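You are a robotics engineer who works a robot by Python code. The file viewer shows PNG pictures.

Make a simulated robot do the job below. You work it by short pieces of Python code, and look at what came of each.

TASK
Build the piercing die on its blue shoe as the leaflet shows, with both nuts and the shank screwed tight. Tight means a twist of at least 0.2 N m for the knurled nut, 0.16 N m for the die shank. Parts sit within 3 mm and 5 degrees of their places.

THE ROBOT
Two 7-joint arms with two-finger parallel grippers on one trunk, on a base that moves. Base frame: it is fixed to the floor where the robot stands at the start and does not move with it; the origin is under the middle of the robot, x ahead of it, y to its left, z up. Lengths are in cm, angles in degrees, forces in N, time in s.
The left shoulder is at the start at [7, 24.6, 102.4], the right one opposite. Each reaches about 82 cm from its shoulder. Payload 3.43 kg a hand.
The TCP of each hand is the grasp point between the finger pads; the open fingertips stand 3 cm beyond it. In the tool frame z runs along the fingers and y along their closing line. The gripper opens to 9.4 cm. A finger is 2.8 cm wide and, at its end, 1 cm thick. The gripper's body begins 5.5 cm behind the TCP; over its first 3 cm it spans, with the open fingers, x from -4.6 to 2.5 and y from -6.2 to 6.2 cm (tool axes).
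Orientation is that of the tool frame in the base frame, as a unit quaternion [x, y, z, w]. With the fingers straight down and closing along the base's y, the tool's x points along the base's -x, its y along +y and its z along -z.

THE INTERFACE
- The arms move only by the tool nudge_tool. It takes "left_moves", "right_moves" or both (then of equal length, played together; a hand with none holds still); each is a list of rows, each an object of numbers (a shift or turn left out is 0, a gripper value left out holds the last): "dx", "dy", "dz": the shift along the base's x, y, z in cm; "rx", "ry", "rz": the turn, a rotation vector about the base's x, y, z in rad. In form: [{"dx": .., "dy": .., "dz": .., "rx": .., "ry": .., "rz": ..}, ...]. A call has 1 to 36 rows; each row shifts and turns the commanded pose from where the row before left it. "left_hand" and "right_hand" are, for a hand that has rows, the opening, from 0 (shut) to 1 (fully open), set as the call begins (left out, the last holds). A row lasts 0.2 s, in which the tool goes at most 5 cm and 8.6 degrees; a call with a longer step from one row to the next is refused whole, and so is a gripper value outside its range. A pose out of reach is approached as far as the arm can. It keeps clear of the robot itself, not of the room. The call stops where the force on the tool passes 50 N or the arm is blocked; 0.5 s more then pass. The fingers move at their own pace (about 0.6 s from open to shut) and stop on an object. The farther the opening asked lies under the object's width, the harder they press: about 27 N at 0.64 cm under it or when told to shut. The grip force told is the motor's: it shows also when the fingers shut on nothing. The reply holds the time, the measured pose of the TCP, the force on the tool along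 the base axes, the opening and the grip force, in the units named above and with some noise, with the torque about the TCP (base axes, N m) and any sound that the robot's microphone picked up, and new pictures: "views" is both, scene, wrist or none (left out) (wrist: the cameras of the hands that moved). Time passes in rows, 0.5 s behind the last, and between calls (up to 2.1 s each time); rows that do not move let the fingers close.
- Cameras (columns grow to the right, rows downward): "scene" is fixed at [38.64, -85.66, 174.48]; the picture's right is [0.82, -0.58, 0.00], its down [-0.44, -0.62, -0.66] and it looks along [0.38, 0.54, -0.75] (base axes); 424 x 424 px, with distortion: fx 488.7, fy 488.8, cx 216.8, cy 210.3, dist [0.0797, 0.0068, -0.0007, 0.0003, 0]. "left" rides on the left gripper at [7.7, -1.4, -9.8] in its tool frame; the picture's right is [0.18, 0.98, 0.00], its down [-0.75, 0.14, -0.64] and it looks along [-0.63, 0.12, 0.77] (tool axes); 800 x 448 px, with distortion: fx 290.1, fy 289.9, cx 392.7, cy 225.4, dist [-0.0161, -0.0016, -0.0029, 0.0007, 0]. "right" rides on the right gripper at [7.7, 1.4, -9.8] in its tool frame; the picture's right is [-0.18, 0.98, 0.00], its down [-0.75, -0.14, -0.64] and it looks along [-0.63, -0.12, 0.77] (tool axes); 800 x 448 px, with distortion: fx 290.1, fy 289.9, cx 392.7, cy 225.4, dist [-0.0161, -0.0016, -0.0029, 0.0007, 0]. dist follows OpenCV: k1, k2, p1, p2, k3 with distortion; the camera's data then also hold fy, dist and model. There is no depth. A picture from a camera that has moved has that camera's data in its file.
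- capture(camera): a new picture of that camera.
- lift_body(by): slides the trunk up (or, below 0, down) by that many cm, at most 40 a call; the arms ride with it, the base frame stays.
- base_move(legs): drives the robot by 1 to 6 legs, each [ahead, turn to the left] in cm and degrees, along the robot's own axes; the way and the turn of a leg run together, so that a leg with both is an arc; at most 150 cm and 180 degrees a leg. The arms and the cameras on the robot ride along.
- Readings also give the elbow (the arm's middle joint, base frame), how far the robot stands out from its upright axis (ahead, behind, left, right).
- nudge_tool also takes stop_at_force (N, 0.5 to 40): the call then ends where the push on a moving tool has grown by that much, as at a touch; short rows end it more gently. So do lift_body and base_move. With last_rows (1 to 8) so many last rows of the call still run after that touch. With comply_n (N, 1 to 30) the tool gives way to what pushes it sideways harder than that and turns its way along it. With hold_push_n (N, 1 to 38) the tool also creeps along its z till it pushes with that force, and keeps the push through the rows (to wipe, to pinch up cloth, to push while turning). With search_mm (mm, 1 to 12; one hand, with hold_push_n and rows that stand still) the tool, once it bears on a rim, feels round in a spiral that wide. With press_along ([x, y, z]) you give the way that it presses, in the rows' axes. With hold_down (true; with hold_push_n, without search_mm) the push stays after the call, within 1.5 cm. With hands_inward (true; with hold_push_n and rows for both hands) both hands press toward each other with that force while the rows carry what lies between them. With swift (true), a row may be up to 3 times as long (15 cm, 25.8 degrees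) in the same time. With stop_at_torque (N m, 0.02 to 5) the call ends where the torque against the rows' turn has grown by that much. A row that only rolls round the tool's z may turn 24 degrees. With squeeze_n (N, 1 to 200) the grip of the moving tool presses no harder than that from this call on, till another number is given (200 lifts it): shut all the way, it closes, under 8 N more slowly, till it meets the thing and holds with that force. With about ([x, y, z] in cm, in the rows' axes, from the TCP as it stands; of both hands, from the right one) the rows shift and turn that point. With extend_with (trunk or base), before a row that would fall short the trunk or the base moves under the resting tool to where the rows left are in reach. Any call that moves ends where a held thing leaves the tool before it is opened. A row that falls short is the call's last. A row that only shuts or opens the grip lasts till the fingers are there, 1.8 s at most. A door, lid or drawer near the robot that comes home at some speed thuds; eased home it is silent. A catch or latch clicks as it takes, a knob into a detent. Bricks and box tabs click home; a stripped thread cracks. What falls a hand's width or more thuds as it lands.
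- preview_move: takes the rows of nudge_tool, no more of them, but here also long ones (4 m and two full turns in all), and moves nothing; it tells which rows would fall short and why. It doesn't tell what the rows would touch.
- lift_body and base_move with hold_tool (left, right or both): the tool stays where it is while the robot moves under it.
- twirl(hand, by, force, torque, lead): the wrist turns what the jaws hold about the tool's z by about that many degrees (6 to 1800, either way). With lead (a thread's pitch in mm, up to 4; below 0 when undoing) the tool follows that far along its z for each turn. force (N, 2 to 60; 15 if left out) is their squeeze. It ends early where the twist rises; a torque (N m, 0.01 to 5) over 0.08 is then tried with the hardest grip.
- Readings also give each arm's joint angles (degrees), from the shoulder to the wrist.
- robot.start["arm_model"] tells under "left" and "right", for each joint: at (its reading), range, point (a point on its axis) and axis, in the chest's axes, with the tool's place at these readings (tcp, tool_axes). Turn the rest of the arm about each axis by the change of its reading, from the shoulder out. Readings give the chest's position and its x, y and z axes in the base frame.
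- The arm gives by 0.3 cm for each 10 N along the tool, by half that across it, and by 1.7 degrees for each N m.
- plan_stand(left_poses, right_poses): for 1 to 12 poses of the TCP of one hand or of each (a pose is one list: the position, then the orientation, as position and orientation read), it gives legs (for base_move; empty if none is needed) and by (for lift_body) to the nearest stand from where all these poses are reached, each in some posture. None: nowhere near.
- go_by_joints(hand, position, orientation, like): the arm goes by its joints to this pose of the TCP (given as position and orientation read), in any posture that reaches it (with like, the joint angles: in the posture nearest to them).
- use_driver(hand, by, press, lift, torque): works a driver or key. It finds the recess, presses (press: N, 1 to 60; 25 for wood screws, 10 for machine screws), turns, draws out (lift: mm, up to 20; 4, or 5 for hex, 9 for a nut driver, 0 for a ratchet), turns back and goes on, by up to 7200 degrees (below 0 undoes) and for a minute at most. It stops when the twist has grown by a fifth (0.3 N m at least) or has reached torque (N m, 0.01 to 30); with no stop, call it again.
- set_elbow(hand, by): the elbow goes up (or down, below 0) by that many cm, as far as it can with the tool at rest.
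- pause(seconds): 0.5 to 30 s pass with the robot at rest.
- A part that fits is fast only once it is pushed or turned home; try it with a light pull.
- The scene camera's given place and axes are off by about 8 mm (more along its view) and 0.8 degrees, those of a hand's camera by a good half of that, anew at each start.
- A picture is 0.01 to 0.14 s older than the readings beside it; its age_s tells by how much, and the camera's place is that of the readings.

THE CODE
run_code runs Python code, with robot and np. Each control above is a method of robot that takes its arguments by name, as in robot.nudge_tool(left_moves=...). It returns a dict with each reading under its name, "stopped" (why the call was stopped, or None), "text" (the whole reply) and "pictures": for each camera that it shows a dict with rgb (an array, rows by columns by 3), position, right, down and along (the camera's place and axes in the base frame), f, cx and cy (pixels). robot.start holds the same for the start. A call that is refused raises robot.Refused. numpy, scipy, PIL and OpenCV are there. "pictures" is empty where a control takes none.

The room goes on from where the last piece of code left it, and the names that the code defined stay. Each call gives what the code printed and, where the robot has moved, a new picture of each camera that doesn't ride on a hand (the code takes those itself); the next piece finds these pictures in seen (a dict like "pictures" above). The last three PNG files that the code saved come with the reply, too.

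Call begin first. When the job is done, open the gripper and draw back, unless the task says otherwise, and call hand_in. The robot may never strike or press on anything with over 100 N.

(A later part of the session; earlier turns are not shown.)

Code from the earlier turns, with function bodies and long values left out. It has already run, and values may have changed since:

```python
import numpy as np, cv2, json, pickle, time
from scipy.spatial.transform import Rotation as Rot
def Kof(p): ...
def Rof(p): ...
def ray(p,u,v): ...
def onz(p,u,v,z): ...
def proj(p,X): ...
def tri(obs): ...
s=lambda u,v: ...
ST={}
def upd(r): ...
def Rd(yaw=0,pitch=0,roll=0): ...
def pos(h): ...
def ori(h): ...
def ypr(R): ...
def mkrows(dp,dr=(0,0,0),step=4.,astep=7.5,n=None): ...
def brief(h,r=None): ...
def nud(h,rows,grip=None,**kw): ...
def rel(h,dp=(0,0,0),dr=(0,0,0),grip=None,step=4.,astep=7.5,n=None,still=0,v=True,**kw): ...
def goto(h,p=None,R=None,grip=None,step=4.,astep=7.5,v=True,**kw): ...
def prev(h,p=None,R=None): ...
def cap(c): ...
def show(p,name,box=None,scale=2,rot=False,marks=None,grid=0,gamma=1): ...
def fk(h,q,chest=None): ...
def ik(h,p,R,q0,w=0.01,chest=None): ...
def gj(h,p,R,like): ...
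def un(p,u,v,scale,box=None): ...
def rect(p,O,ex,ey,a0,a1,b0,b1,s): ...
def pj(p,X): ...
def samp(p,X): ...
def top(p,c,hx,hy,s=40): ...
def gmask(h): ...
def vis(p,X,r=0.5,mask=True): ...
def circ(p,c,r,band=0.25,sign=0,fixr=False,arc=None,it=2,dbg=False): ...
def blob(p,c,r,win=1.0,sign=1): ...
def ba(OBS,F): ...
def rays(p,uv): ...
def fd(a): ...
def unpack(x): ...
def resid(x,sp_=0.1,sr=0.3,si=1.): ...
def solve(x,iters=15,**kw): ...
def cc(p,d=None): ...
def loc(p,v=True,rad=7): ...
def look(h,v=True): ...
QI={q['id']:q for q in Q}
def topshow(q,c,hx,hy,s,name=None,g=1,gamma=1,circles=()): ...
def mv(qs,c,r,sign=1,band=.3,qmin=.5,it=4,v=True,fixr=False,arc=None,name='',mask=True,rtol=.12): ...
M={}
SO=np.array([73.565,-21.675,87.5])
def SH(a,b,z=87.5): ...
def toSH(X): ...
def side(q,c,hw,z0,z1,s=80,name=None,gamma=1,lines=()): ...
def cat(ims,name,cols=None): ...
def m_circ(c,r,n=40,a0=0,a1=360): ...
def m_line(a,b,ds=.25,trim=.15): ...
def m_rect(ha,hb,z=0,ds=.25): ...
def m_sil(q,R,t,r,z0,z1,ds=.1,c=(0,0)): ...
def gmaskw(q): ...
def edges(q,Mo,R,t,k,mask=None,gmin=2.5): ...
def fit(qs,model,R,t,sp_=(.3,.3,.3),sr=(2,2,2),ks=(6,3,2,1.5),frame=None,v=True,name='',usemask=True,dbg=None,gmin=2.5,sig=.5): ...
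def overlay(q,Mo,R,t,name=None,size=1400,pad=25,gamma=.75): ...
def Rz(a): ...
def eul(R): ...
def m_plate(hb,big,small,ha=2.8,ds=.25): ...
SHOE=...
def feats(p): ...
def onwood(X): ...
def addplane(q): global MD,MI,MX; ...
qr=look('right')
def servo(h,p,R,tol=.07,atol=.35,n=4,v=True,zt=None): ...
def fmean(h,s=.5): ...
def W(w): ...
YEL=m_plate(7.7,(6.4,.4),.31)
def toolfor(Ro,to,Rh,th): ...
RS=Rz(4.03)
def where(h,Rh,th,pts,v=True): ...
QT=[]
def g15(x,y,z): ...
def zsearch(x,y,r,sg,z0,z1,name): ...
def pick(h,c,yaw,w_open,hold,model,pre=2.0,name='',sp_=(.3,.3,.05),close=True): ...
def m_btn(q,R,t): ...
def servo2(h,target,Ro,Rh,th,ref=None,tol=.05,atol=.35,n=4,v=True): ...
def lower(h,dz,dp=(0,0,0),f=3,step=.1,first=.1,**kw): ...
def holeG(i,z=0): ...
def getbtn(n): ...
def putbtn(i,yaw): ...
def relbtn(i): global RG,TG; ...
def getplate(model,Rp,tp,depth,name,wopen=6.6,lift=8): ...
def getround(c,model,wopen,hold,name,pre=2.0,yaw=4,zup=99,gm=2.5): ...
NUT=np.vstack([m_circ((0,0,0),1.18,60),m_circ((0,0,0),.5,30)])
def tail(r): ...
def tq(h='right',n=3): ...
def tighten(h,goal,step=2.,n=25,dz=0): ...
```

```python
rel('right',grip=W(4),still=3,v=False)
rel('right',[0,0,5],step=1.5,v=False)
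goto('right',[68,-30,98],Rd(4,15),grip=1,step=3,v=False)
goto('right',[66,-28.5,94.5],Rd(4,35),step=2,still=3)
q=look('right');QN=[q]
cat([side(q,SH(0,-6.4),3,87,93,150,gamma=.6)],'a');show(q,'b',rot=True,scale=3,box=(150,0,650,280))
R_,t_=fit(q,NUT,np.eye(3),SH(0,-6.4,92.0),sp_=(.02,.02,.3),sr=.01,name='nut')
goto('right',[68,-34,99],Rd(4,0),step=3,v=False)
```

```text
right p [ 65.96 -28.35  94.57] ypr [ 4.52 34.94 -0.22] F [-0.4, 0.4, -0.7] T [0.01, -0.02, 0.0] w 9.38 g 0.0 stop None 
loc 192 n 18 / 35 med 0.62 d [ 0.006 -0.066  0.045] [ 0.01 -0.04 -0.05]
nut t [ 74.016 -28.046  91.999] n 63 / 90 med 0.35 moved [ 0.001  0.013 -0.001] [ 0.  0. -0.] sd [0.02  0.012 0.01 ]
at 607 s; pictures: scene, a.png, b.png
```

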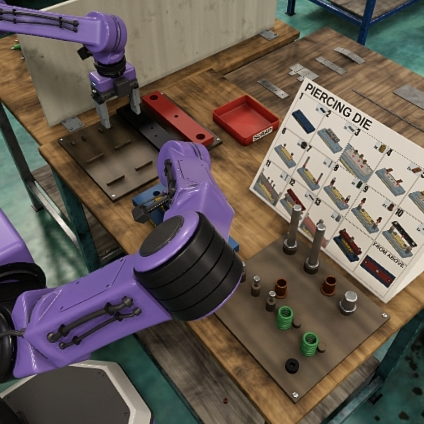

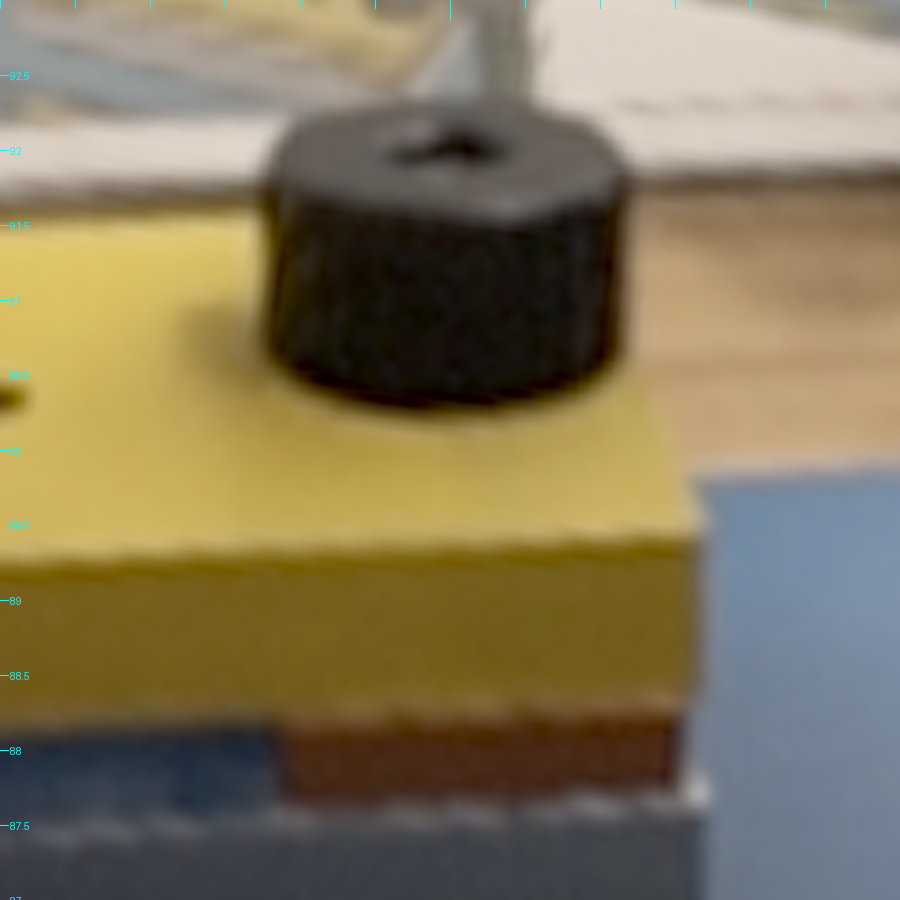

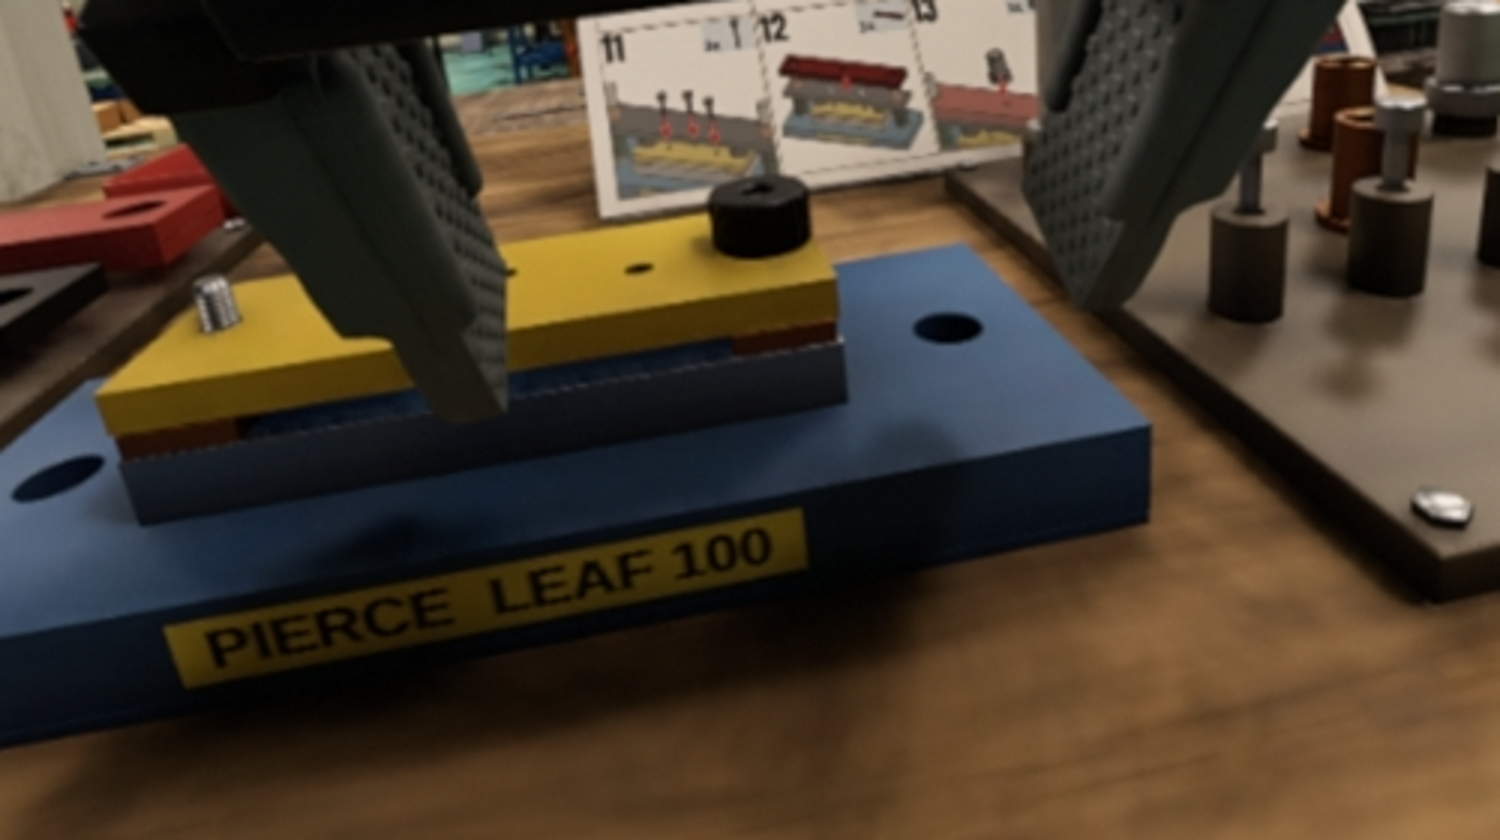

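```python
Rh,th=getround(M['n2i'][0],NUT,3.8,2.0,'n2')
rel('right',[0,0,9],step=1.5,still=2,v=False)
q=look('right',False);Rh,th=fit(q,NUT,Rh,th,sp_=(.1,.02,.02),sr=.01,frame='tool',name='inhand');Rh=Rd(0).T
goto('right',SH(0,6.4,99),Rd(124),step=3,v=False)
goto('right',SH(0,6.4,96.2),Rd(124),step=2,still=2,v=False)
q,dp=servo2('right',SH(0,6.4,91.8+1.3+.25),Rz(124),Rh,th,ref=(SHOE,RS,SO),n=4,atol=.35)
r=lower('right',1.2,dp,f=3.5,step=.07)
q,o=where('right',Rh,th,[(0,0,0)]);print(fmean('right'))
overlay(q,NUT,q['Rt']@Rh,q['T']+q['Rt']@th,'a',pad=60,gamma=.55)
```

```text
n2 t [ 71.481 -62.479  87.543] n 78 / 87 med 0.14 moved [ 0.01  -0.009  0.004] [ 0. -0. -0.] sd [0.016 0.006 0.028]
right p [ 71.41 -62.63  89.55] ypr [ 4.36  0.22 -0.12] F [-0.5, -0.1, -0.7] T [0.0, -0.01, 0.0] w 3.75 g 0.1 stop None 
n2 t [ 71.492 -62.473  87.547] n 83 / 90 med 0.13 moved [0.011 0.005 0.004] [-0. -0. -0.] sd [0.017 0.006 0.025]
in tool [0.036 0.035 1.987]
right p [ 71.4  -62.63  89.53] ypr [ 4.36  0.34 -0.01] F [0.7, -0.1, 0.3] T [0.0, 0.03, 0.0] w 2.3 g 27.5 stop None 
gripped t [0.019 0.034 1.987] n 57 / 63 med 0.12 moved [ 0.016  0.014 -0.   ] [ 0. -0. -0.] sd [0.013 0.007 0.019]
inhand t [0.025 0.037 1.987] n 51 / 61 med 0.18 moved [-0.006  0.003 -0.001] [ 0.  0. -0.] sd [0.014 0.008 0.019]
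servo 1 err [ 0.045 -0.003 -0.017] [ 0.14 -0.24  0.11] bias [-0.014  0.01  -0.   ]
right p [ 73.13 -15.29  94.48] ypr [123.95   0.04   0.41] F [0.0, 0.0, 0.7] T [0.05, 0.03, -0.01] w 2.3 g 27.4 stop stopped in row 12 (right hand): the force on the tool changed by as much as was asked; the commanded pose now lies on the row's line, as far along as the tool got 
where [-0.015  6.433 92.564] [123.98  -0.1    0.3 ]
(array([-1.2, -1.5,  0.6]), array([-0.03,  0.03,  0.  ]))
at 625 s; pictures: scene, a.png
```

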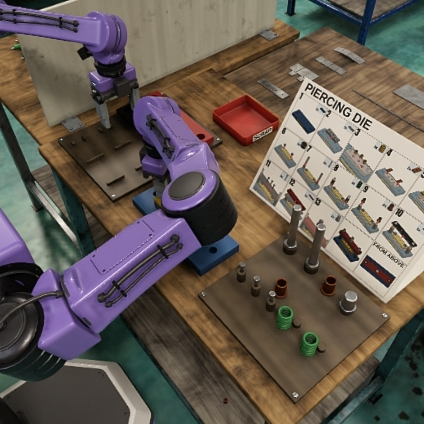

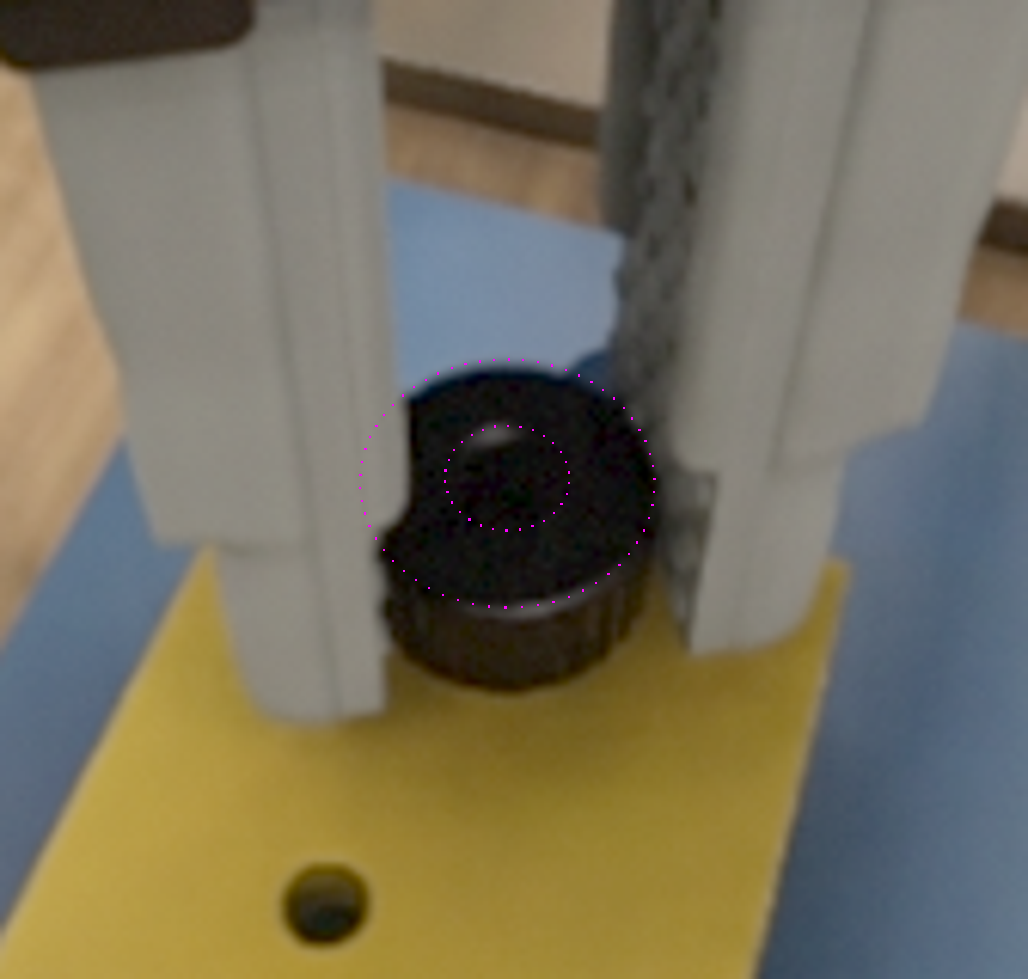

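```python
r=nud('right',[{'dx':0}]*2+mkrows([0,0,0],[0,0,np.radians(-180)],astep=8),hold_push_n=4,stop_at_torque=.15);brief('right',r)
q,o=where('right',Rh,th,[(0,0,0)])
r=rel('right',[0,0,.3],step=.05,still=2,stop_at_force=8);F_,T_=fmean('right');print(F_,T_)
q,o2=where('right',Rh,th,[(0,0,0)])
if F_[2]<-1.2 and o2[0][2]-o[0][2]<.08:
    rel('right',[0,0,-.1],grip=W(3.4),still=3,v=False)
    rel('right',[0,0,0],[0,0,np.radians(150)],astep=15,still=2,v=False)
    q=servo('right',SH(0,6.4,92.47+2.0),Rd(94),tol=.05,n=3)
    r=upd(robot.twirl(hand='right',by=1260,force=15,torque=.3,lead=1.0));tail(r)
    q=look('right');R_,t_=fit(q,NUT,np.eye(3),SH(0,6.4,92.15),sp_=(.02,.02,.3),sr=.01,name='nut');overlay(q,NUT,R_,t_,'a',pad=60,gamma=.55)
```

```text
right p [ 73.11 -15.51  94.52] ypr [-56.05   0.15   0.21] F [-0.4, -2.7, 3.0] T [-0.05, 0.0, -0.02] w 2.3 g 26.9 stop None 
where [ 0.016  6.342 92.489] [-56.02  -0.13   0.12]
right p [ 73.11 -15.5   94.52] ypr [-56.05   0.4    0.22] F [-0.8, -3.1, -3.2] T [-0.06, -0.09, 0.02] w 2.3 g 27.4 stop None 
[-0.2 -3.8 -3.7] [-0.06 -0.07 -0.03]
where [ 0.019  6.348 92.487] [-56.15  -0.22   0.08]
servo right 1 err [-0.031  0.011  0.049] [-0.22 -0.22  0.12] T [ 73.146 -15.301  94.421]
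time: 696.4
right_position: [73.03, -15.18, 93.95]
right_orientation: [1.0, 0.021, 0.0, 0.005]
right_contact_force: [0.6, 0.3, 0.8]
right_mean force: [-0.24, -0.04, 0.26]
right_wrist_torque: [-0.02, 0.01, 0.0]
right_width: 3.61
right_finger_force: 0.1
right_joint angles: [85.9, 11.8, 92.7, 87.7, -57.3, -112.7, -66.0]
right_elbow: [64.12, -47.72, 112.09]
fingers rolled: 813.0
strokes: 6
loc 204 n 12 / 23 med 0.65 d [0.126 0.005 0.006] [ 0.02 -0.01  0.02]
nut t [ 73.117 -15.289  92.261] n 33 / 72 med 0.72 moved [0.002 0.002 0.111] [-0. -0. -0.] sd [0.019 0.009 0.027]
at 696 s; pictures: scene, a.png
```

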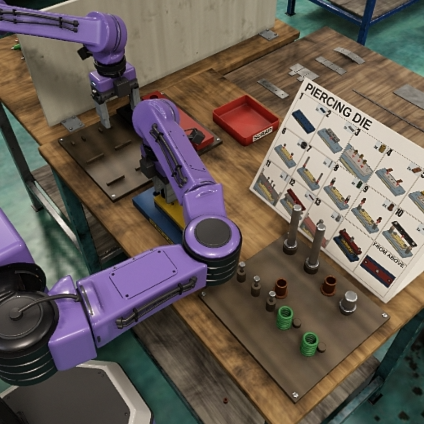

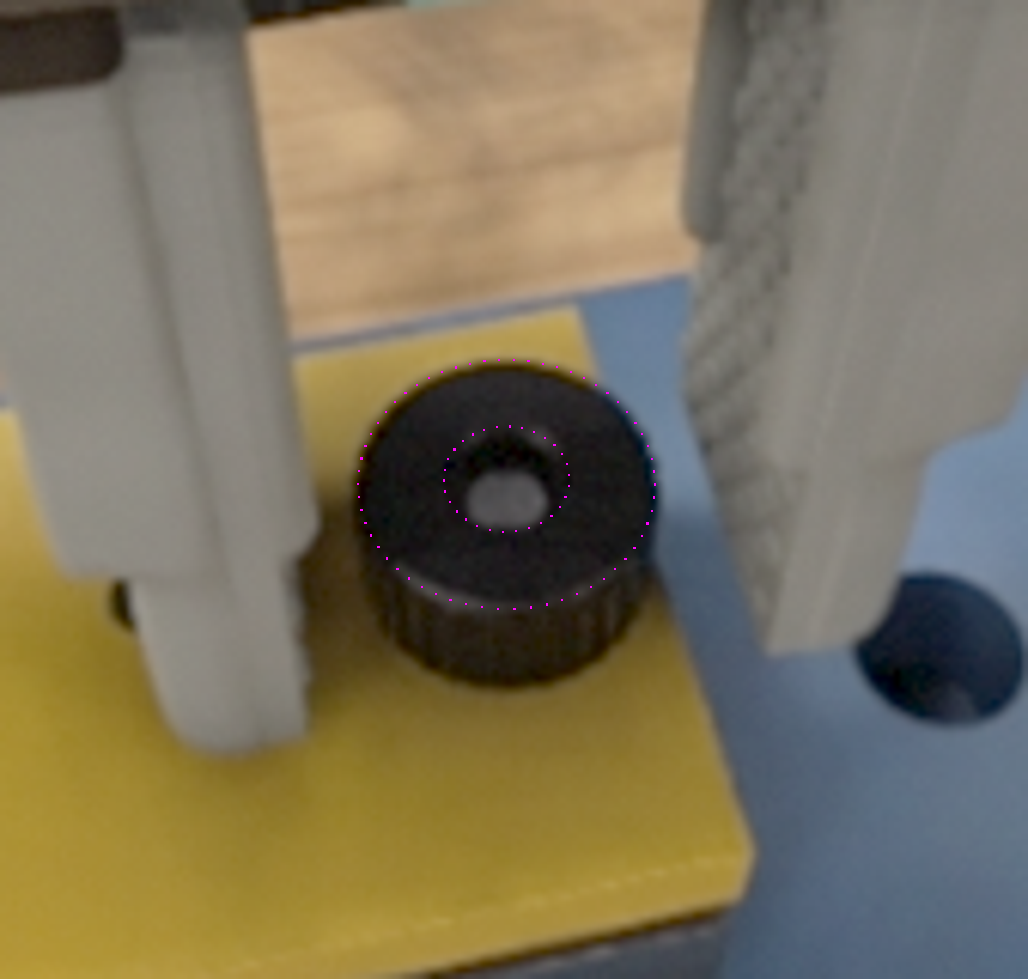

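```python
def stroke(b,ztop,y0=170,ang=220,pitch=.1,tqs=.15,hold=2.0,wopen=3.5,a=0,model=None):
    y=ypr(ori('right'))[0]
    if y<-100:y+=360
    if abs(y0-y)>3: rel('right',[0,0,0],[0,0,np.radians(y0-y)],astep=15,still=2,v=False,grip=W(wopen))
    q=servo('right',SH(a,b,ztop+hold),Rd(y0),tol=.07,n=2,v=False)
    rel('right',grip=0,still=4,squeeze_n=200,v=False)
    r=nud('right',mkrows([0,0,-pitch*ang/360],[0,0,np.radians(-ang)],astep=7),stop_at_torque=tqs);brief('right',r)
    if not r['stopped']:
        rel('right',grip=W(wopen),still=3,v=False)
        q=look('right',False);R_,t_=fit(q,model if model is not None else NUT,np.eye(3),SH(a,b,ztop-.06),sp_=(.02,.02,.3),sr=.01,name='top');return False,t_[2]
    return True,ztop
zt=92.26
for i in range(6):
    done,z_=stroke(6.4,zt)
    if done:break
    zt=max(92.0,zt-.061)
print(done,zt)
```

```text
right p [ 73.11 -15.38  94.33] ypr [-49.8    0.2   -0.16] F [-0.2, -0.9, -0.3] T [0.05, -0.06, 0.01] w 2.26 g 27.9 stop None 
top t [ 73.126 -15.284  92.162] n 48 / 75 med 0.35 moved [ 0.011  0.007 -0.038] [ 0.  0. -0.] sd [0.012 0.017 0.028]
right p [ 73.13 -15.44  94.11] ypr [-40.96   0.11   0.04] F [1.8, 1.4, -0.6] T [0.04, -0.01, -0.08] w 2.29 g 27.6 stop stopped in row 32 (right hand): the torque grew by the amount asked; the commanded pose is now the measured one 
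True 92.199
at 724 s; pictures: scene
```

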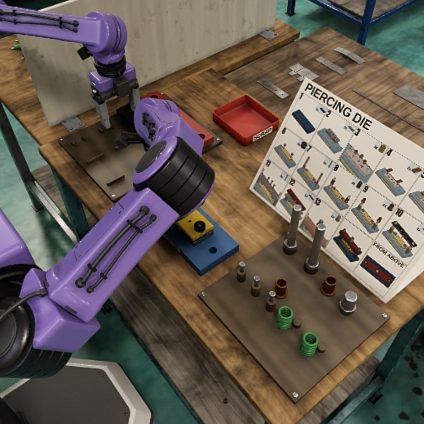

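```python
rel('right',grip=W(3.5),still=3,v=False)
rel('right',[0,0,0],[0,0,np.radians(150)],astep=15,still=2,v=False)
q=servo('right',SH(0,6.4,92.0+2.0),Rd(115),tol=.06,n=3)
R_,t_=fit(q,NUT,np.eye(3),SH(0,6.4,92.05),sp_=(.02,.02,.3),sr=.01,name='top')
rel('right',grip=0,still=4,squeeze_n=200)
log=tighten('right',.24,step=4,n=22)
```

```text
servo right 2 err [-0.002 -0.031 -0.017] [-0.08  0.28  0.02] T [ 73.117 -15.26   94.017]
top t [ 73.102 -15.294  92.09 ] n 33 / 67 med 0.61 moved [-0.013 -0.003  0.04 ] [-0.  0.  0.] sd [0.01  0.019 0.03 ]
right p [ 72.99 -15.22  94.  ] ypr [115.     0.03  -0.25] F [-0.1, -0.3, 0.0] T [0.01, 0.0, -0.07] w 2.21 g 27.1 stop None 
0 111.0 0.06 [0.    0.02  0.005] [-0.5, -0.8, 1.0] 2.2  
1 107.2 0.17 [-0.03   0.005  0.125] [0.2, 0.2, -0.5] 2.19  
2 103.3 0.19 [-0.025 -0.005  0.09 ] [0.2, -0.5, 0.0] 2.19  
3 99.3 0.22 [ 0.055 -0.01   0.085] [1.8, 1.8, 0.1] 2.19  
4 95.1 0.21 [ 0.    -0.025  0.11 ] [2.0, 2.2, 0.6] 2.19  
5 91.1 0.21 [ 0.02  -0.025  0.085] [2.3, 1.8, 0.4] 2.19  
6 86.9 0.19 [ 0.015 -0.035  0.11 ] [1.9, 2.4, 0.1] 2.19  
7 83.1 0.21 [-0.005 -0.045  0.125] [1.6, 1.5, 0.1] 2.19  
8 79.0 0.22 [ 0.02  -0.04   0.125] [0.9, 3.1, 1.1] 2.19  
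9 75.0 0.26 [ 0.005 -0.04   0.125] [0.7, 2.7, 0.0] 2.19  
10 71.0 0.15 [-0.01 -0.01  0.12] [-0.3, -0.6, -0.9] 2.19  
11 67.3 0.29 [ 0.005 -0.005  0.155] [0.1, -0.8, -0.2] 2.19  
12 63.3 0.26 [0.005 0.03  0.155] [-1.1, -0.4, -3.2] 2.2  
13 59.2 0.29 [0.01 0.   0.17] [-0.7, -0.2, -0.8] 2.2  
14 55.4 0.3 [-0.005  0.02   0.175] [-1.1, 0.4, 0.4] 2.2  
15 51.2 0.33 [0.03  0.015 0.17 ] [-1.1, -1.1, -1.1] 2.2  
16 47.5 0.32 [0.015 0.035 0.2  ] [-0.4, -0.6, 0.0] 2.2  
17 43.2 0.27 [0.01  0.01  0.165] [0.8, -1.6, 0.0] 2.2  
18 39.3 0.31 [-0.03 -0.01  0.19] [1.3, -2.9, 0.5] 2.2  
19 35.4 0.32 [ 0.    -0.015  0.19 ] [2.6, -2.0, 0.8] 2.2  
20 31.6 0.36 [0.01  0.04  0.195] [-1.4, -1.5, -0.5] 2.2  
21 27.2 0.37 [-0.02  0.01  0.19] [1.4, -2.1, -0.3] 2.2
at 771 s; pictures: scene
```

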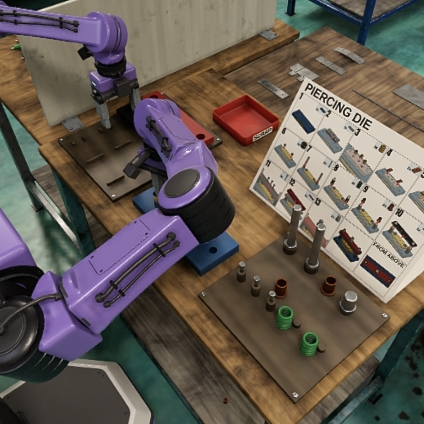

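```python
for i in range(6):
    r=upd(robot.pause(seconds=1));print(r['time'],r['right_wrist_torque'],ypr(ori('right'))[0].round(2))
r=nud('right',mkrows([0,0,0],[0,0,np.radians(-4)],n=4)+[{'dx':0}]*1);print(r['time'],r['right_wrist_torque'],ypr(ori('right'))[0].round(2))
for i in range(5):
    r=upd(robot.pause(seconds=.5));print(r['time'],r['right_wrist_torque'],ypr(ori('right'))[0].round(2))
```

```text
771.7 [-0.03, 0.04, 0.17] 26.96
772.7 [-0.04, -0.03, 0.07] 26.96
773.7 [0.02, -0.02, 0.1] 26.96
774.7 [0.05, -0.02, 0.04] 26.82
775.7 [0.04, -0.04, 0.04] 26.96
776.7 [0.01, 0.01, 0.05] 26.96
777.9 [0.01, 0.0, 0.4] 23.65
778.4 [0.02, 0.04, 0.25] 23.32
778.9 [0.01, -0.01, 0.18] 23.07
779.4 [0.02, 0.03, 0.13] 23.07
780.0 [0.05, 0.04, 0.12] 22.96
780.5 [0.09, 0.06, 0.07] 22.96
at 780 s; pictures: scene
```

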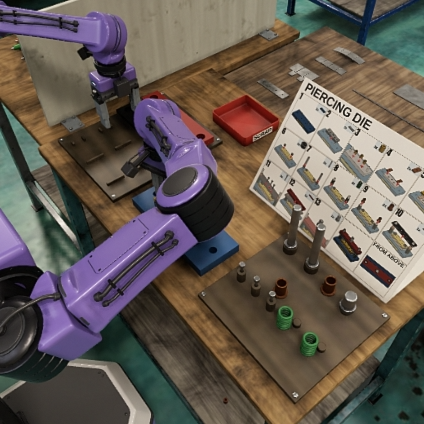

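```python
rel('right',grip=W(4),still=3,v=False)
rel('right',[0,0,5],step=1.5,v=False)
goto('right',[73,-22,99],Rd(4,5),grip=1,step=3,still=3,v=False);q=look('right');QN.append(q)
for b in(6.4,-6.4):fit(q,NUT,np.eye(3),SH(0,b,92.0),sp_=(.02,.02,.3),sr=.01,name='nut')
RY_,TY=fit(q,YEL,RS,SH(0,0,90.7),sp_=(.1,.1,.03),sr=(.1,.1,.5),name='yel');print(toSH(TY),eul(RY_))
R_,t_=fit(q,SHOE,RS,SO,sp_=(.2,.2,.03),sr=(.02,.02,1),name='shoe');print(t_-SO,eul(R_))
QP=[]
for P_,y,pt in [([80,-36,104],-25,0),([81,-45,104],4,5),([83,-54,104],45,5)]:
    goto('right',P_,Rd(y,pt),still=3,v=False);QP.append(look('right'))
def m_pil(q,R,t): return np.vstack([m_sil(q,R,t,.88,.7,11.8,.15),m_circ((0,0,12.0),.85,30)])
PIL={}
for n,c in(('P1',[88.9,-41.75,88.5]),('P2',[89.4,-48.1,88.5])):
    PIL[n]=fit(QP+[qr,QT[4],QI[14],QI[18]],m_pil,np.eye(3),c,sp_=(.3,.3,.2),sr=(1,1,.01),name=n,dbg='a' if n=='P1' else 'b');print(eul(PIL[n][0]))
cat([side(q_,PIL[n][1],2,85,90,110,gamma=.7) for q_ in(qr,QP[1]) for n in PIL],'c')
```

```text
loc 214 n 260 / 340 med 0.32 d [-0.045  0.006  0.021] [ 0.03  0.   -0.  ]
nut t [ 73.108 -15.281  92.011] n 28 / 56 med 0.6 moved [-0.007  0.01   0.011] [-0.  0. -0.] sd [0.017 0.015 0.034]
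nut t [ 74.02  -28.059  92.049] n 68 / 84 med 0.24 moved [0.005 0.    0.049] [0. 0. 0.] sd [0.016 0.013 0.029]
yel t [ 73.594 -21.654  90.65 ] n 195 / 218 med 0.11 moved [ 0.031  0.019 -0.05 ] [ 0.02  0.05 -0.14] sd [0.007 0.007 0.014]
[ 0.031  0.019 90.65 ] [3.89 0.05 0.02]
shoe t [ 73.582 -21.663  87.466] n 239 / 240 med 0.09 moved [ 0.017  0.01  -0.034] [ 0.    0.01 -0.07] sd [0.004 0.005 0.007]
[ 0.017  0.012 -0.034] [3.96 0.01 0.  ]
loc 215 n 225 / 317 med 0.44 d [-0.008 -0.118  0.115] [-0.07  0.11 -0.06]
loc 216 n 131 / 195 med 0.48 d [-0.142 -0.089  0.051] [-0.07 -0.03 -0.01]
loc 217 n 26 / 61 med 0.86 d [-0.019  0.015 -0.022] [-0.   -0.05  0.04]
P1 t [ 89.036 -41.617  88.455] n 630 / 878 med 0.31 moved [ 0.136  0.133 -0.045] [ 0.04 -0.15 -0.  ] sd [0.01  0.006 0.011]
[-0.   -0.15  0.04]
P2 t [ 89.454 -48.099  88.422] n 646 / 829 med 0.25 moved [ 0.054  0.001 -0.078] [-0.06  0.23  0.  ] sd [0.009 0.006 0.008]
[-0.    0.23 -0.06]
at 790 s; pictures: scene, a.png, b.png, c.png
```

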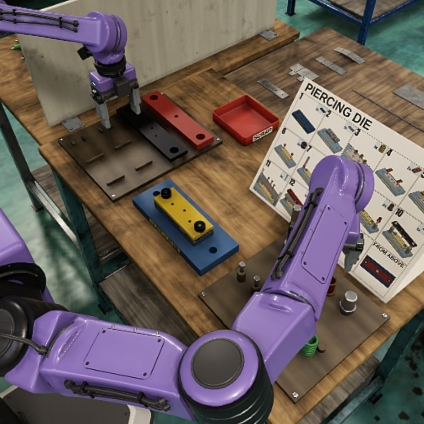

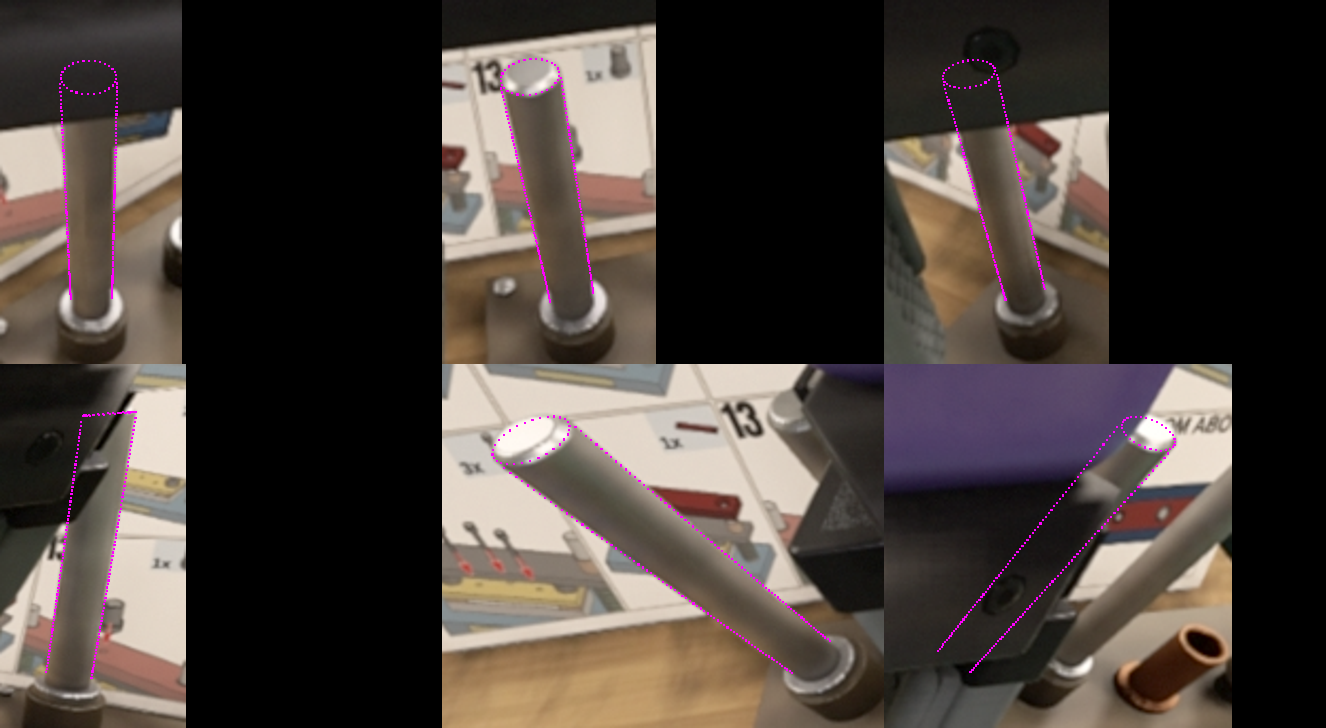

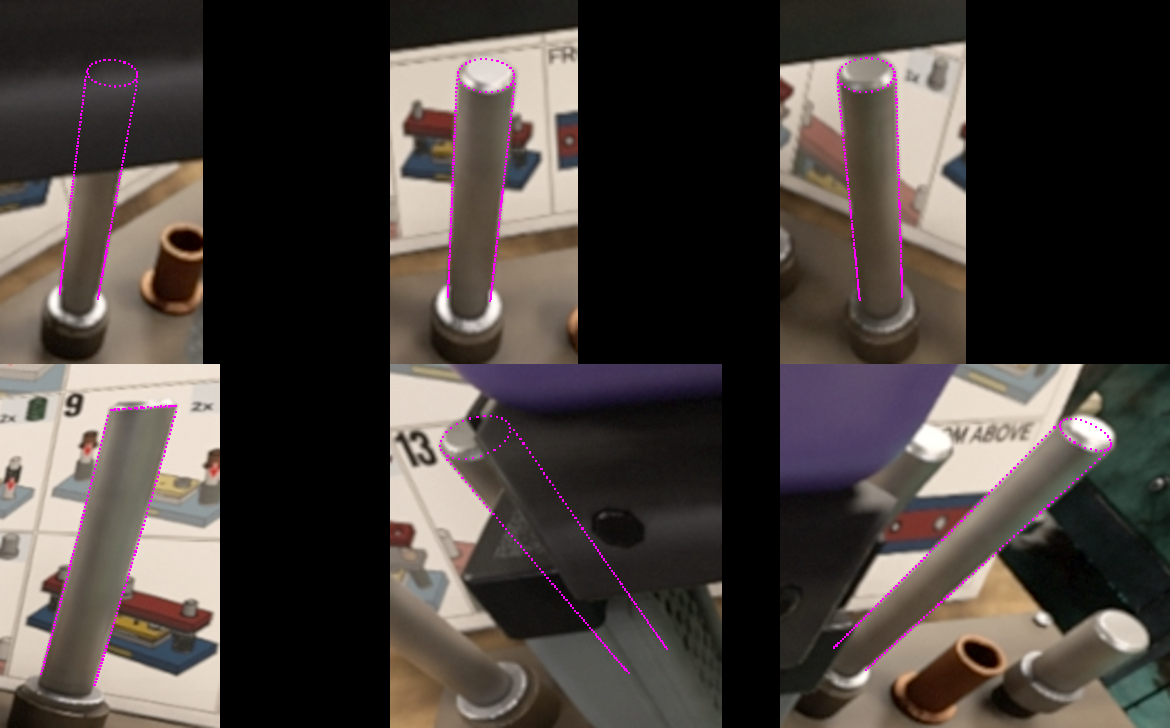

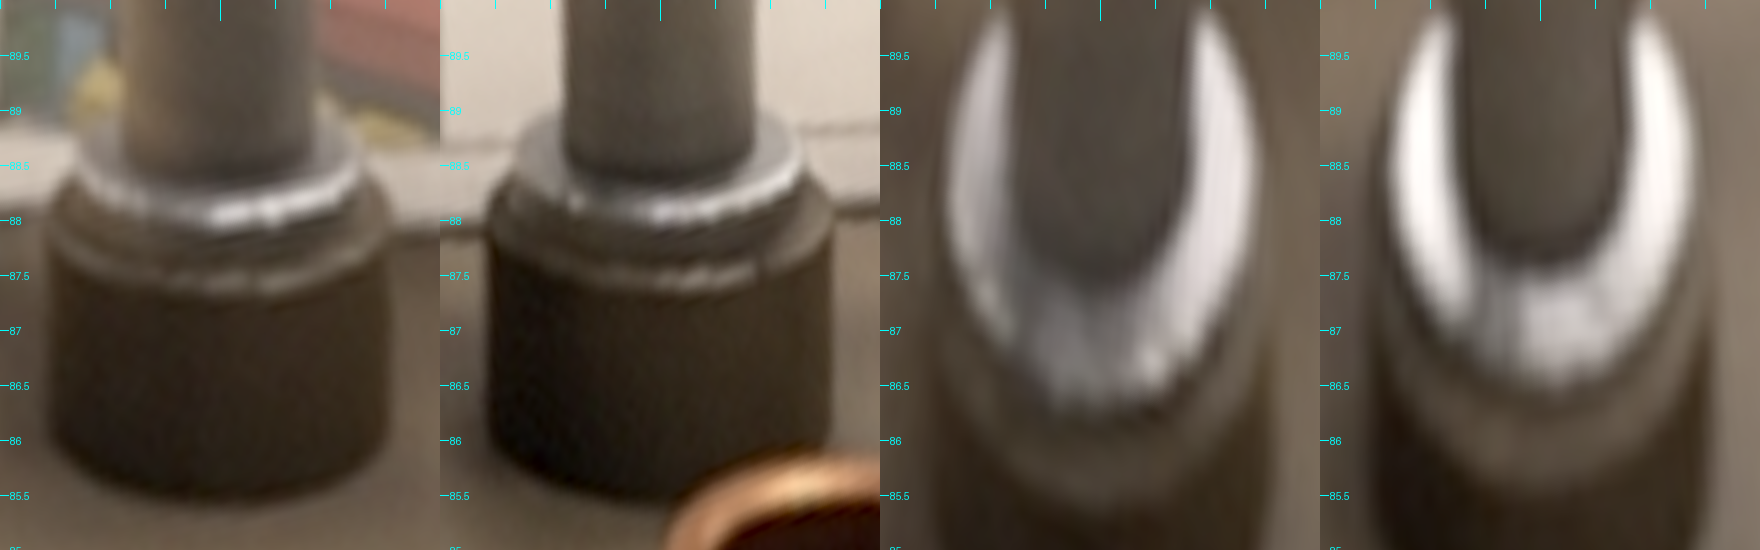

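```python
def m_pil(q,R,t): return np.vstack([m_sil(q,R,t,.88,.7,11.8,.15),m_circ((0,0,12.0),.85,30),m_circ((0,0,0),1.33,60)])
def getpil(n):
    c=PIL[n][1].copy();c[2]=88.5
    goto('right',[c[0]-3,c[1],106],Rd(4),grip=W(3.2),step=3,v=False)
    goto('right',[c[0],c[1],104.5],Rd(4),step=2,still=2,v=False)
    q=look('right');dp=c+[0,0,9.8]-q['T'];dr=Rot.from_matrix(Rd(4)@q['Rt'].T).as_rotvec()
    r=nud('right',mkrows([dp[0],dp[1],-.2],dr,step=.5)+mkrows([0,0,dp[2]+.2],step=.5)+[{'dx':0}],stop_at_force=4);brief('right',r)
    q=servo('right',c+[0,0,9.8],Rd(4),tol=.06,atol=.25,n=3)
    R_,t_=fit(q,m_pil,np.eye(3),c,sp_=(.1,.1,.02),sr=(.1,.1,.01),name=n);off=q['Rt'].T@(t_-q['T']);print(off)
    rel('right',grip=0,still=5,squeeze_n=200)
    q=look('right',False);Rh=q['Rt'].T@Rz(4);th=q['Rt'].T@(c-q['T'])
    r=rel('right',[0,0,2.6],step=.2,stop_at_force=12)
    if r['stopped']:raise Exception('stuck')
    rel('right',[0,0,6],step=1.5,still=2)
    q=look('right',False);Rh,th=fit(q,m_pil,Rh,th,sp_=(.15,.15,.03),sr=(.5,.7,.01),frame='tool',name='inhand',dbg='a');print(eul(Rh))
    return Rh,th
Rh,th=getpil('P1')
```

```text
loc 218 n 114 / 182 med 0.54 d [-0.026  0.047  0.007] [-0.06  0.02 -0.06]
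right p [ 89.08 -41.64  98.29] ypr [4.01 0.24 0.22] F [-0.1, 0.5, 0.0] T [-0.01, 0.03, -0.01] w 3.2 g 0.0 stop None 
servo right 3 err [-0.004 -0.019 -0.026] [ 0.23 -0.15  0.05] T [ 89.04  -41.598  98.326]
P1 t [ 89.027 -41.628  88.499] n 183 / 222 med 0.16 moved [-0.009 -0.011 -0.001] [ 0.02 -0.05 -0.  ] sd [0.01  0.006 0.015]
[-0.013  0.009  9.827]
right p [ 89.16 -41.48  98.29] ypr [ 3.9  -0.12 -0.11] F [0.1, -0.1, 0.3] T [-0.02, 0.01, 0.03] w 1.77 g 27.6 stop None 
right p [ 89.12 -41.65 100.91] ypr [ 3.9  -0.23 -0.11] F [0.1, 0.2, -2.7] T [0.01, -0.02, 0.02] w 1.77 g 26.7 stop None 
right p [ 89.   -41.57 106.84] ypr [ 3.9  -0.23 -0.11] F [-0.2, -0.2, -3.0] T [0.03, 0.02, 0.02] w 1.77 g 27.0 stop None 
inhand t [-0.005  0.046  9.822] n 109 / 121 med 0.14 moved [-0.016  0.026  0.005] [-0.31 -0.22 -0.  ] sd [0.013 0.008 0.027]
[179.93   0.39 179.88]
at 804 s; pictures: scene, a.png
```

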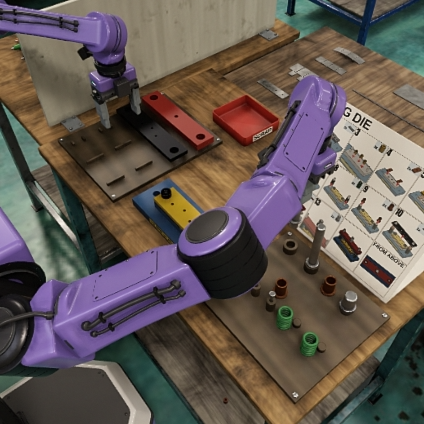

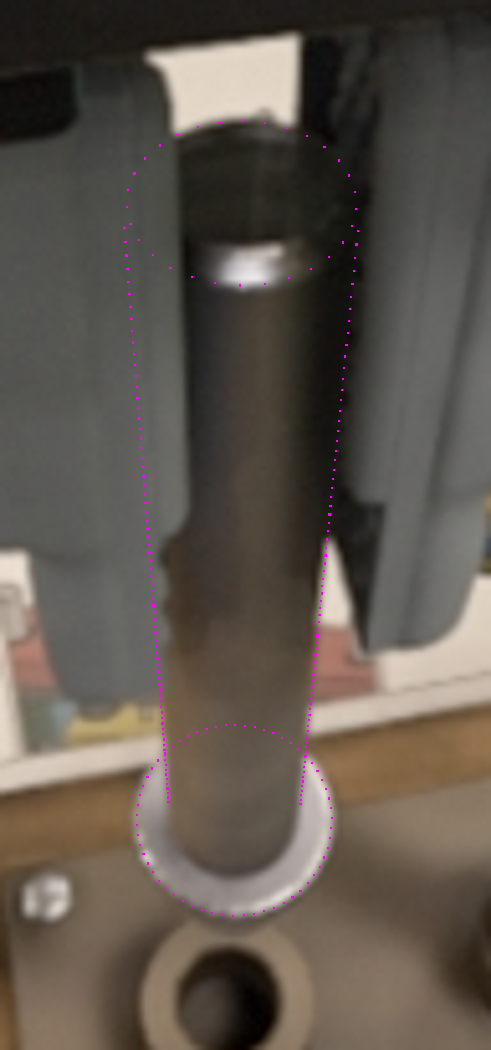

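```python
goto('left',[71,4,98],Rd(-80,22),grip=1,step=3,v=False)
T,Rt=toolfor(Rz(4),SH(0,11,97),Rh,th)
goto('right',[80,-30,107],Rd(4),step=3,v=False);goto('right',T,Rt,step=3,v=False)
T,Rt=toolfor(Rz(4),SH(0,11,91.5),Rh,th);goto('right',T,Rt,step=1.5,still=3)
q=look('right');ql=look('left')
tw=q['T']+q['Rt']@th;print(toSH(tw))
Rw,tw=fit([q,ql],m_pil,q['Rt']@Rh,tw,sp_=(.1,.1,.1),sr=(.5,.5,.01),name='both');print(toSH(tw),eul(Rw))
cat([side(ql,tw,2.5,86,94,120,gamma=.7,lines=(-.85,.85))],'a');show(ql,'b',rot=True)
```

```text
right p [ 72.71 -10.81 101.38] ypr [ 3.78 -0.23  0.12] F [-1.3, -0.5, -2.8] T [0.01, 0.02, 0.05] w 1.77 g 26.6 stop None 
loc 225 n 158 / 205 med 0.32 d [-0.017 -0.073  0.056] [-0.1  -0.02  0.03]
loc 226 n 51 / 65 med 0.34 d [-0.047  0.105  0.014] [-0.03  0.02 -0.12]
[-0.007 10.907 91.556]
both t [ 72.736 -10.782  91.588] n 170 / 219 med 0.25 moved [-0.055  0.018  0.033] [0.07 0.15 0.  ] sd [0.01  0.008 0.016]
[-0.061 10.924 91.588] [ 3.98 -0.02  0.  ]
at 811 s; pictures: scene, a.png, b.png
```

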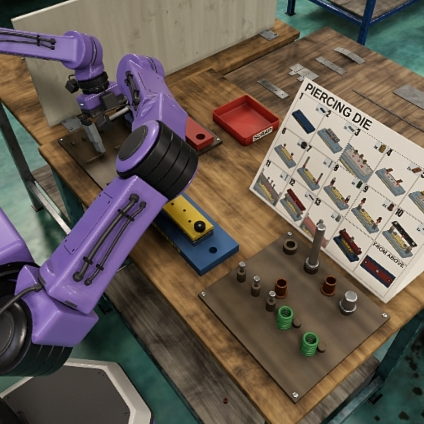

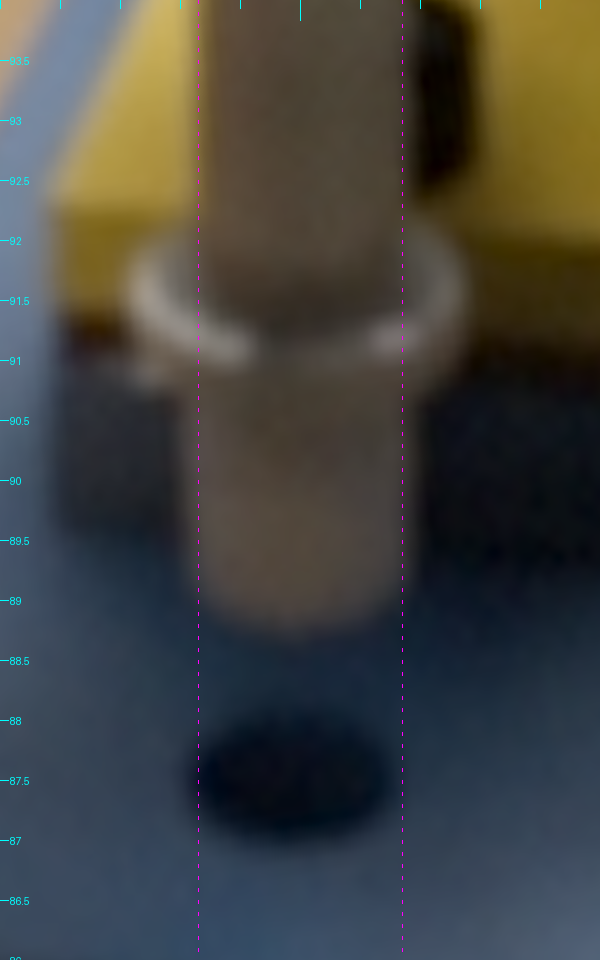

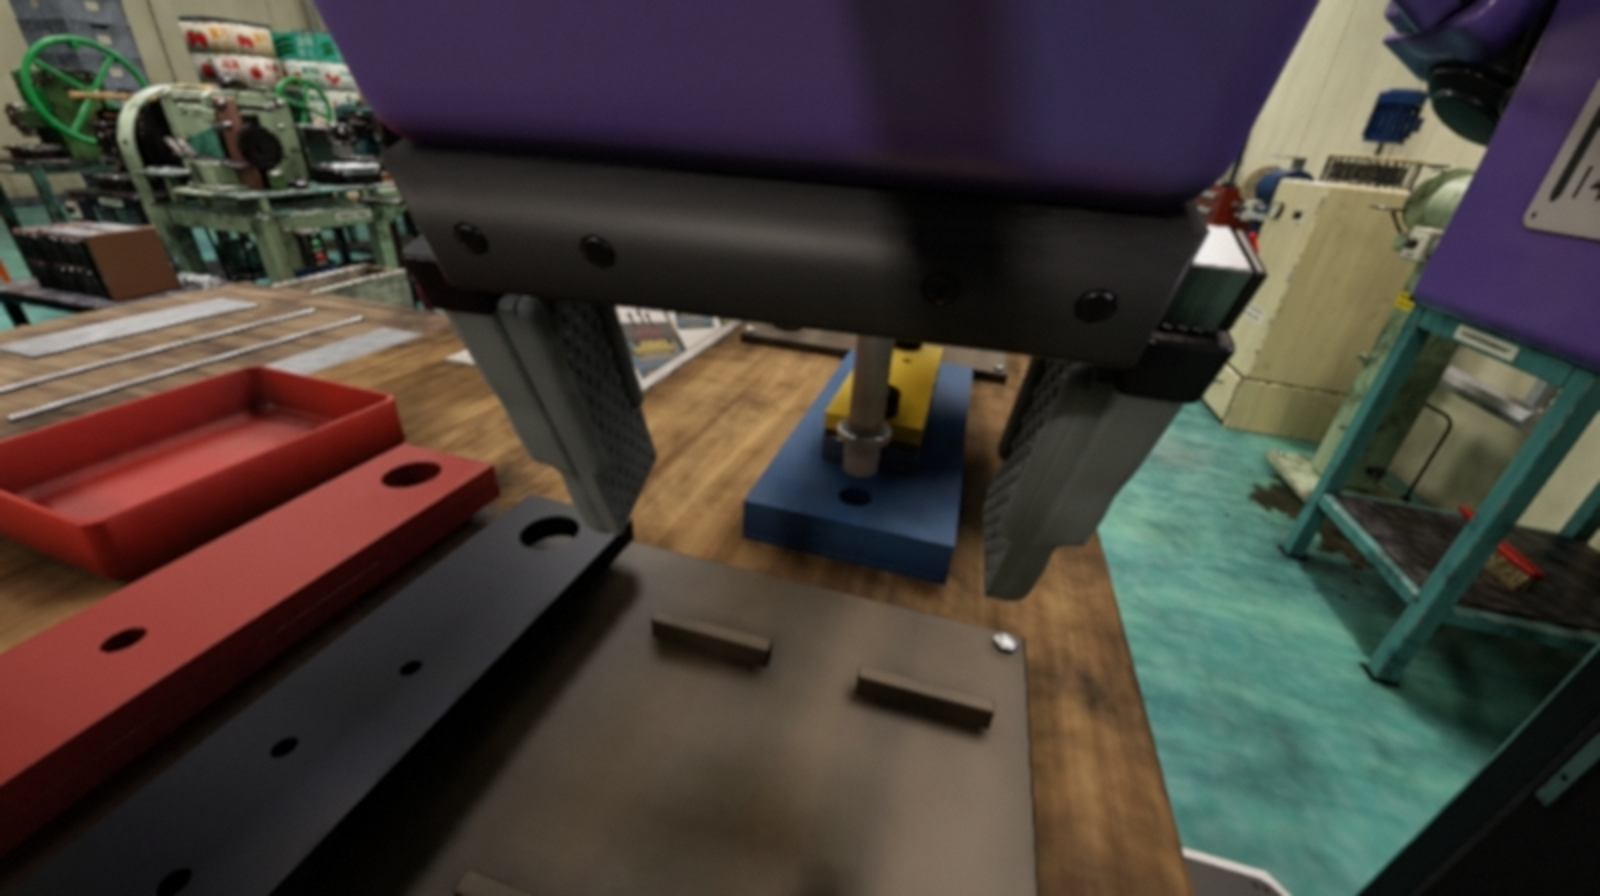

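```python
Rh=q['Rt'].T@Rw;th=(th+q['Rt'].T@(tw-q['T']))/2;print(th,eul(Rh))
q,dp=servo2('right',SH(0,11,90.2),Rz(4),Rh,th,ref=(SHOE,RS,SO),n=4,atol=.25)
ql=look('left',False);Rw,tw=fit([q,ql],m_pil,q['Rt']@Rh,q['T']+q['Rt']@th,sp_=(.1,.1,.1),sr=(.5,.5,.01),name='both');print(toSH(tw),eul(Rw))
r=lower('right',1.2,dp,f=4,step=.07)
q,o=where('right',Rh,th,[(0,0,-2.4)]);print(fmean('right'))
ql=look('left',False);cat([side(ql,SH(0,11),2.5,86,92,120,gamma=.7,lines=(-.88,.88))],'a')
```

```text
[0.023 0.055 9.806] [179.93   0.24 179.95]
servo 1 err [-0.02  -0.004 -0.044] [0.03 0.06 0.  ] bias [-0.009 -0.007 -0.016]
both t [ 72.804 -10.707  90.253] n 196 / 236 med 0.17 moved [-0.008  0.004  0.025] [-0.02 -0.09  0.  ] sd [0.009 0.008 0.016]
[ 0.012 10.995 90.253] [ 4.   -0.15 -0.05]
right p [ 72.8  -10.74  98.74] ypr [ 3.78 -0.34  0.13] F [-0.7, 0.0, -2.8] T [0.03, 0.07, -0.01] w 1.77 g 26.8 stop None 
where [ 0.044 10.964 86.657] [3.98 0.05 0.01]
(array([-0.6,  0.1, -2.2]), array([-0.02,  0.07, -0.01]))
at 816 s; pictures: scene, a.png
```

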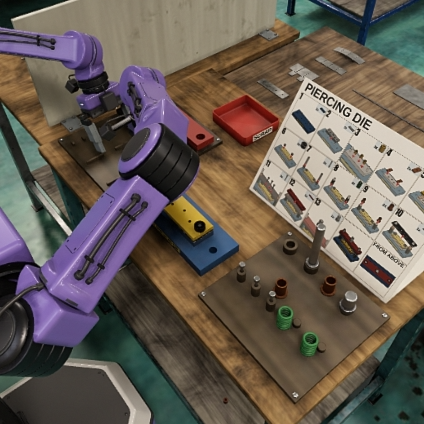

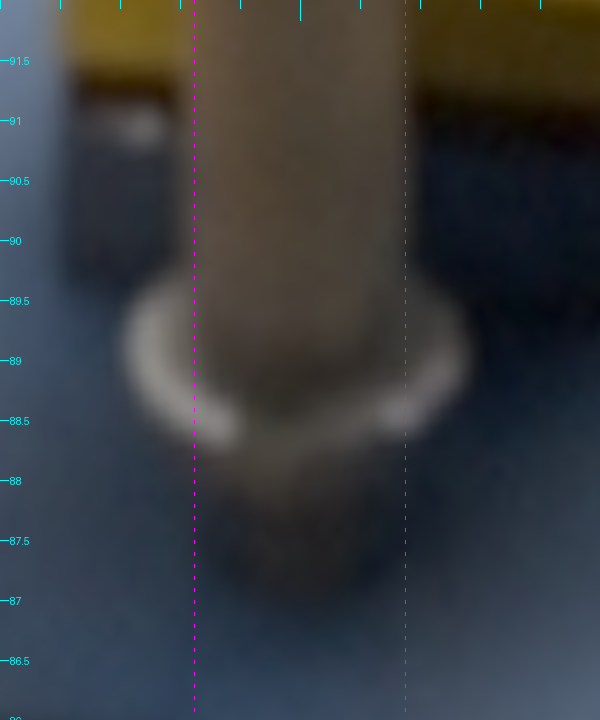

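```python
r=lower('right',1.8,(-.03,.02),f=14,step=.07)
print([l for l in r['text'].split('\n') if 'sound' in l or 'hear' in l or 'click' in l])
q,o=where('right',Rh,th,[(0,0,0)]);print(fmean('right'))
ql=look('left',False);Rw,tw=fit([q,ql],m_pil,q['Rt']@Rh,q['T']+q['Rt']@th,sp_=(.1,.1,.1),sr=(.5,.5,.01),name='both');print(toSH(tw),eul(Rw))
cat([side(ql,SH(0,11),2.5,86,92,120,gamma=.6,lines=(-.88,.88))],'a')
```

```text
right p [ 72.83 -10.81  97.54] ypr [ 3.78 -0.23  0.01] F [0.2, -0.2, -2.1] T [-0.01, -0.02, -0.03] w 1.77 g 26.7 stop stopped in row 26 (right hand): the force on the tool changed by as much as was asked; the commanded pose now lies on the row's line, as far along as the tool got 
['heard: snap']
where [-0.009 10.973 87.871] [ 3.99 -0.1  -0.04]
(array([-0.6, -0.4, -2.4]), array([-0.03, -0.03,  0.01]))
both t [ 72.788 -10.725  87.921] n 204 / 243 med 0.24 moved [0.004 0.005 0.05 ] [ 0.01 -0.31 -0.  ] sd [0.009 0.007 0.017]
[-0.005 10.978 87.921] [ 3.99 -0.4  -0.03]
at 822 s; pictures: scene, a.png
```

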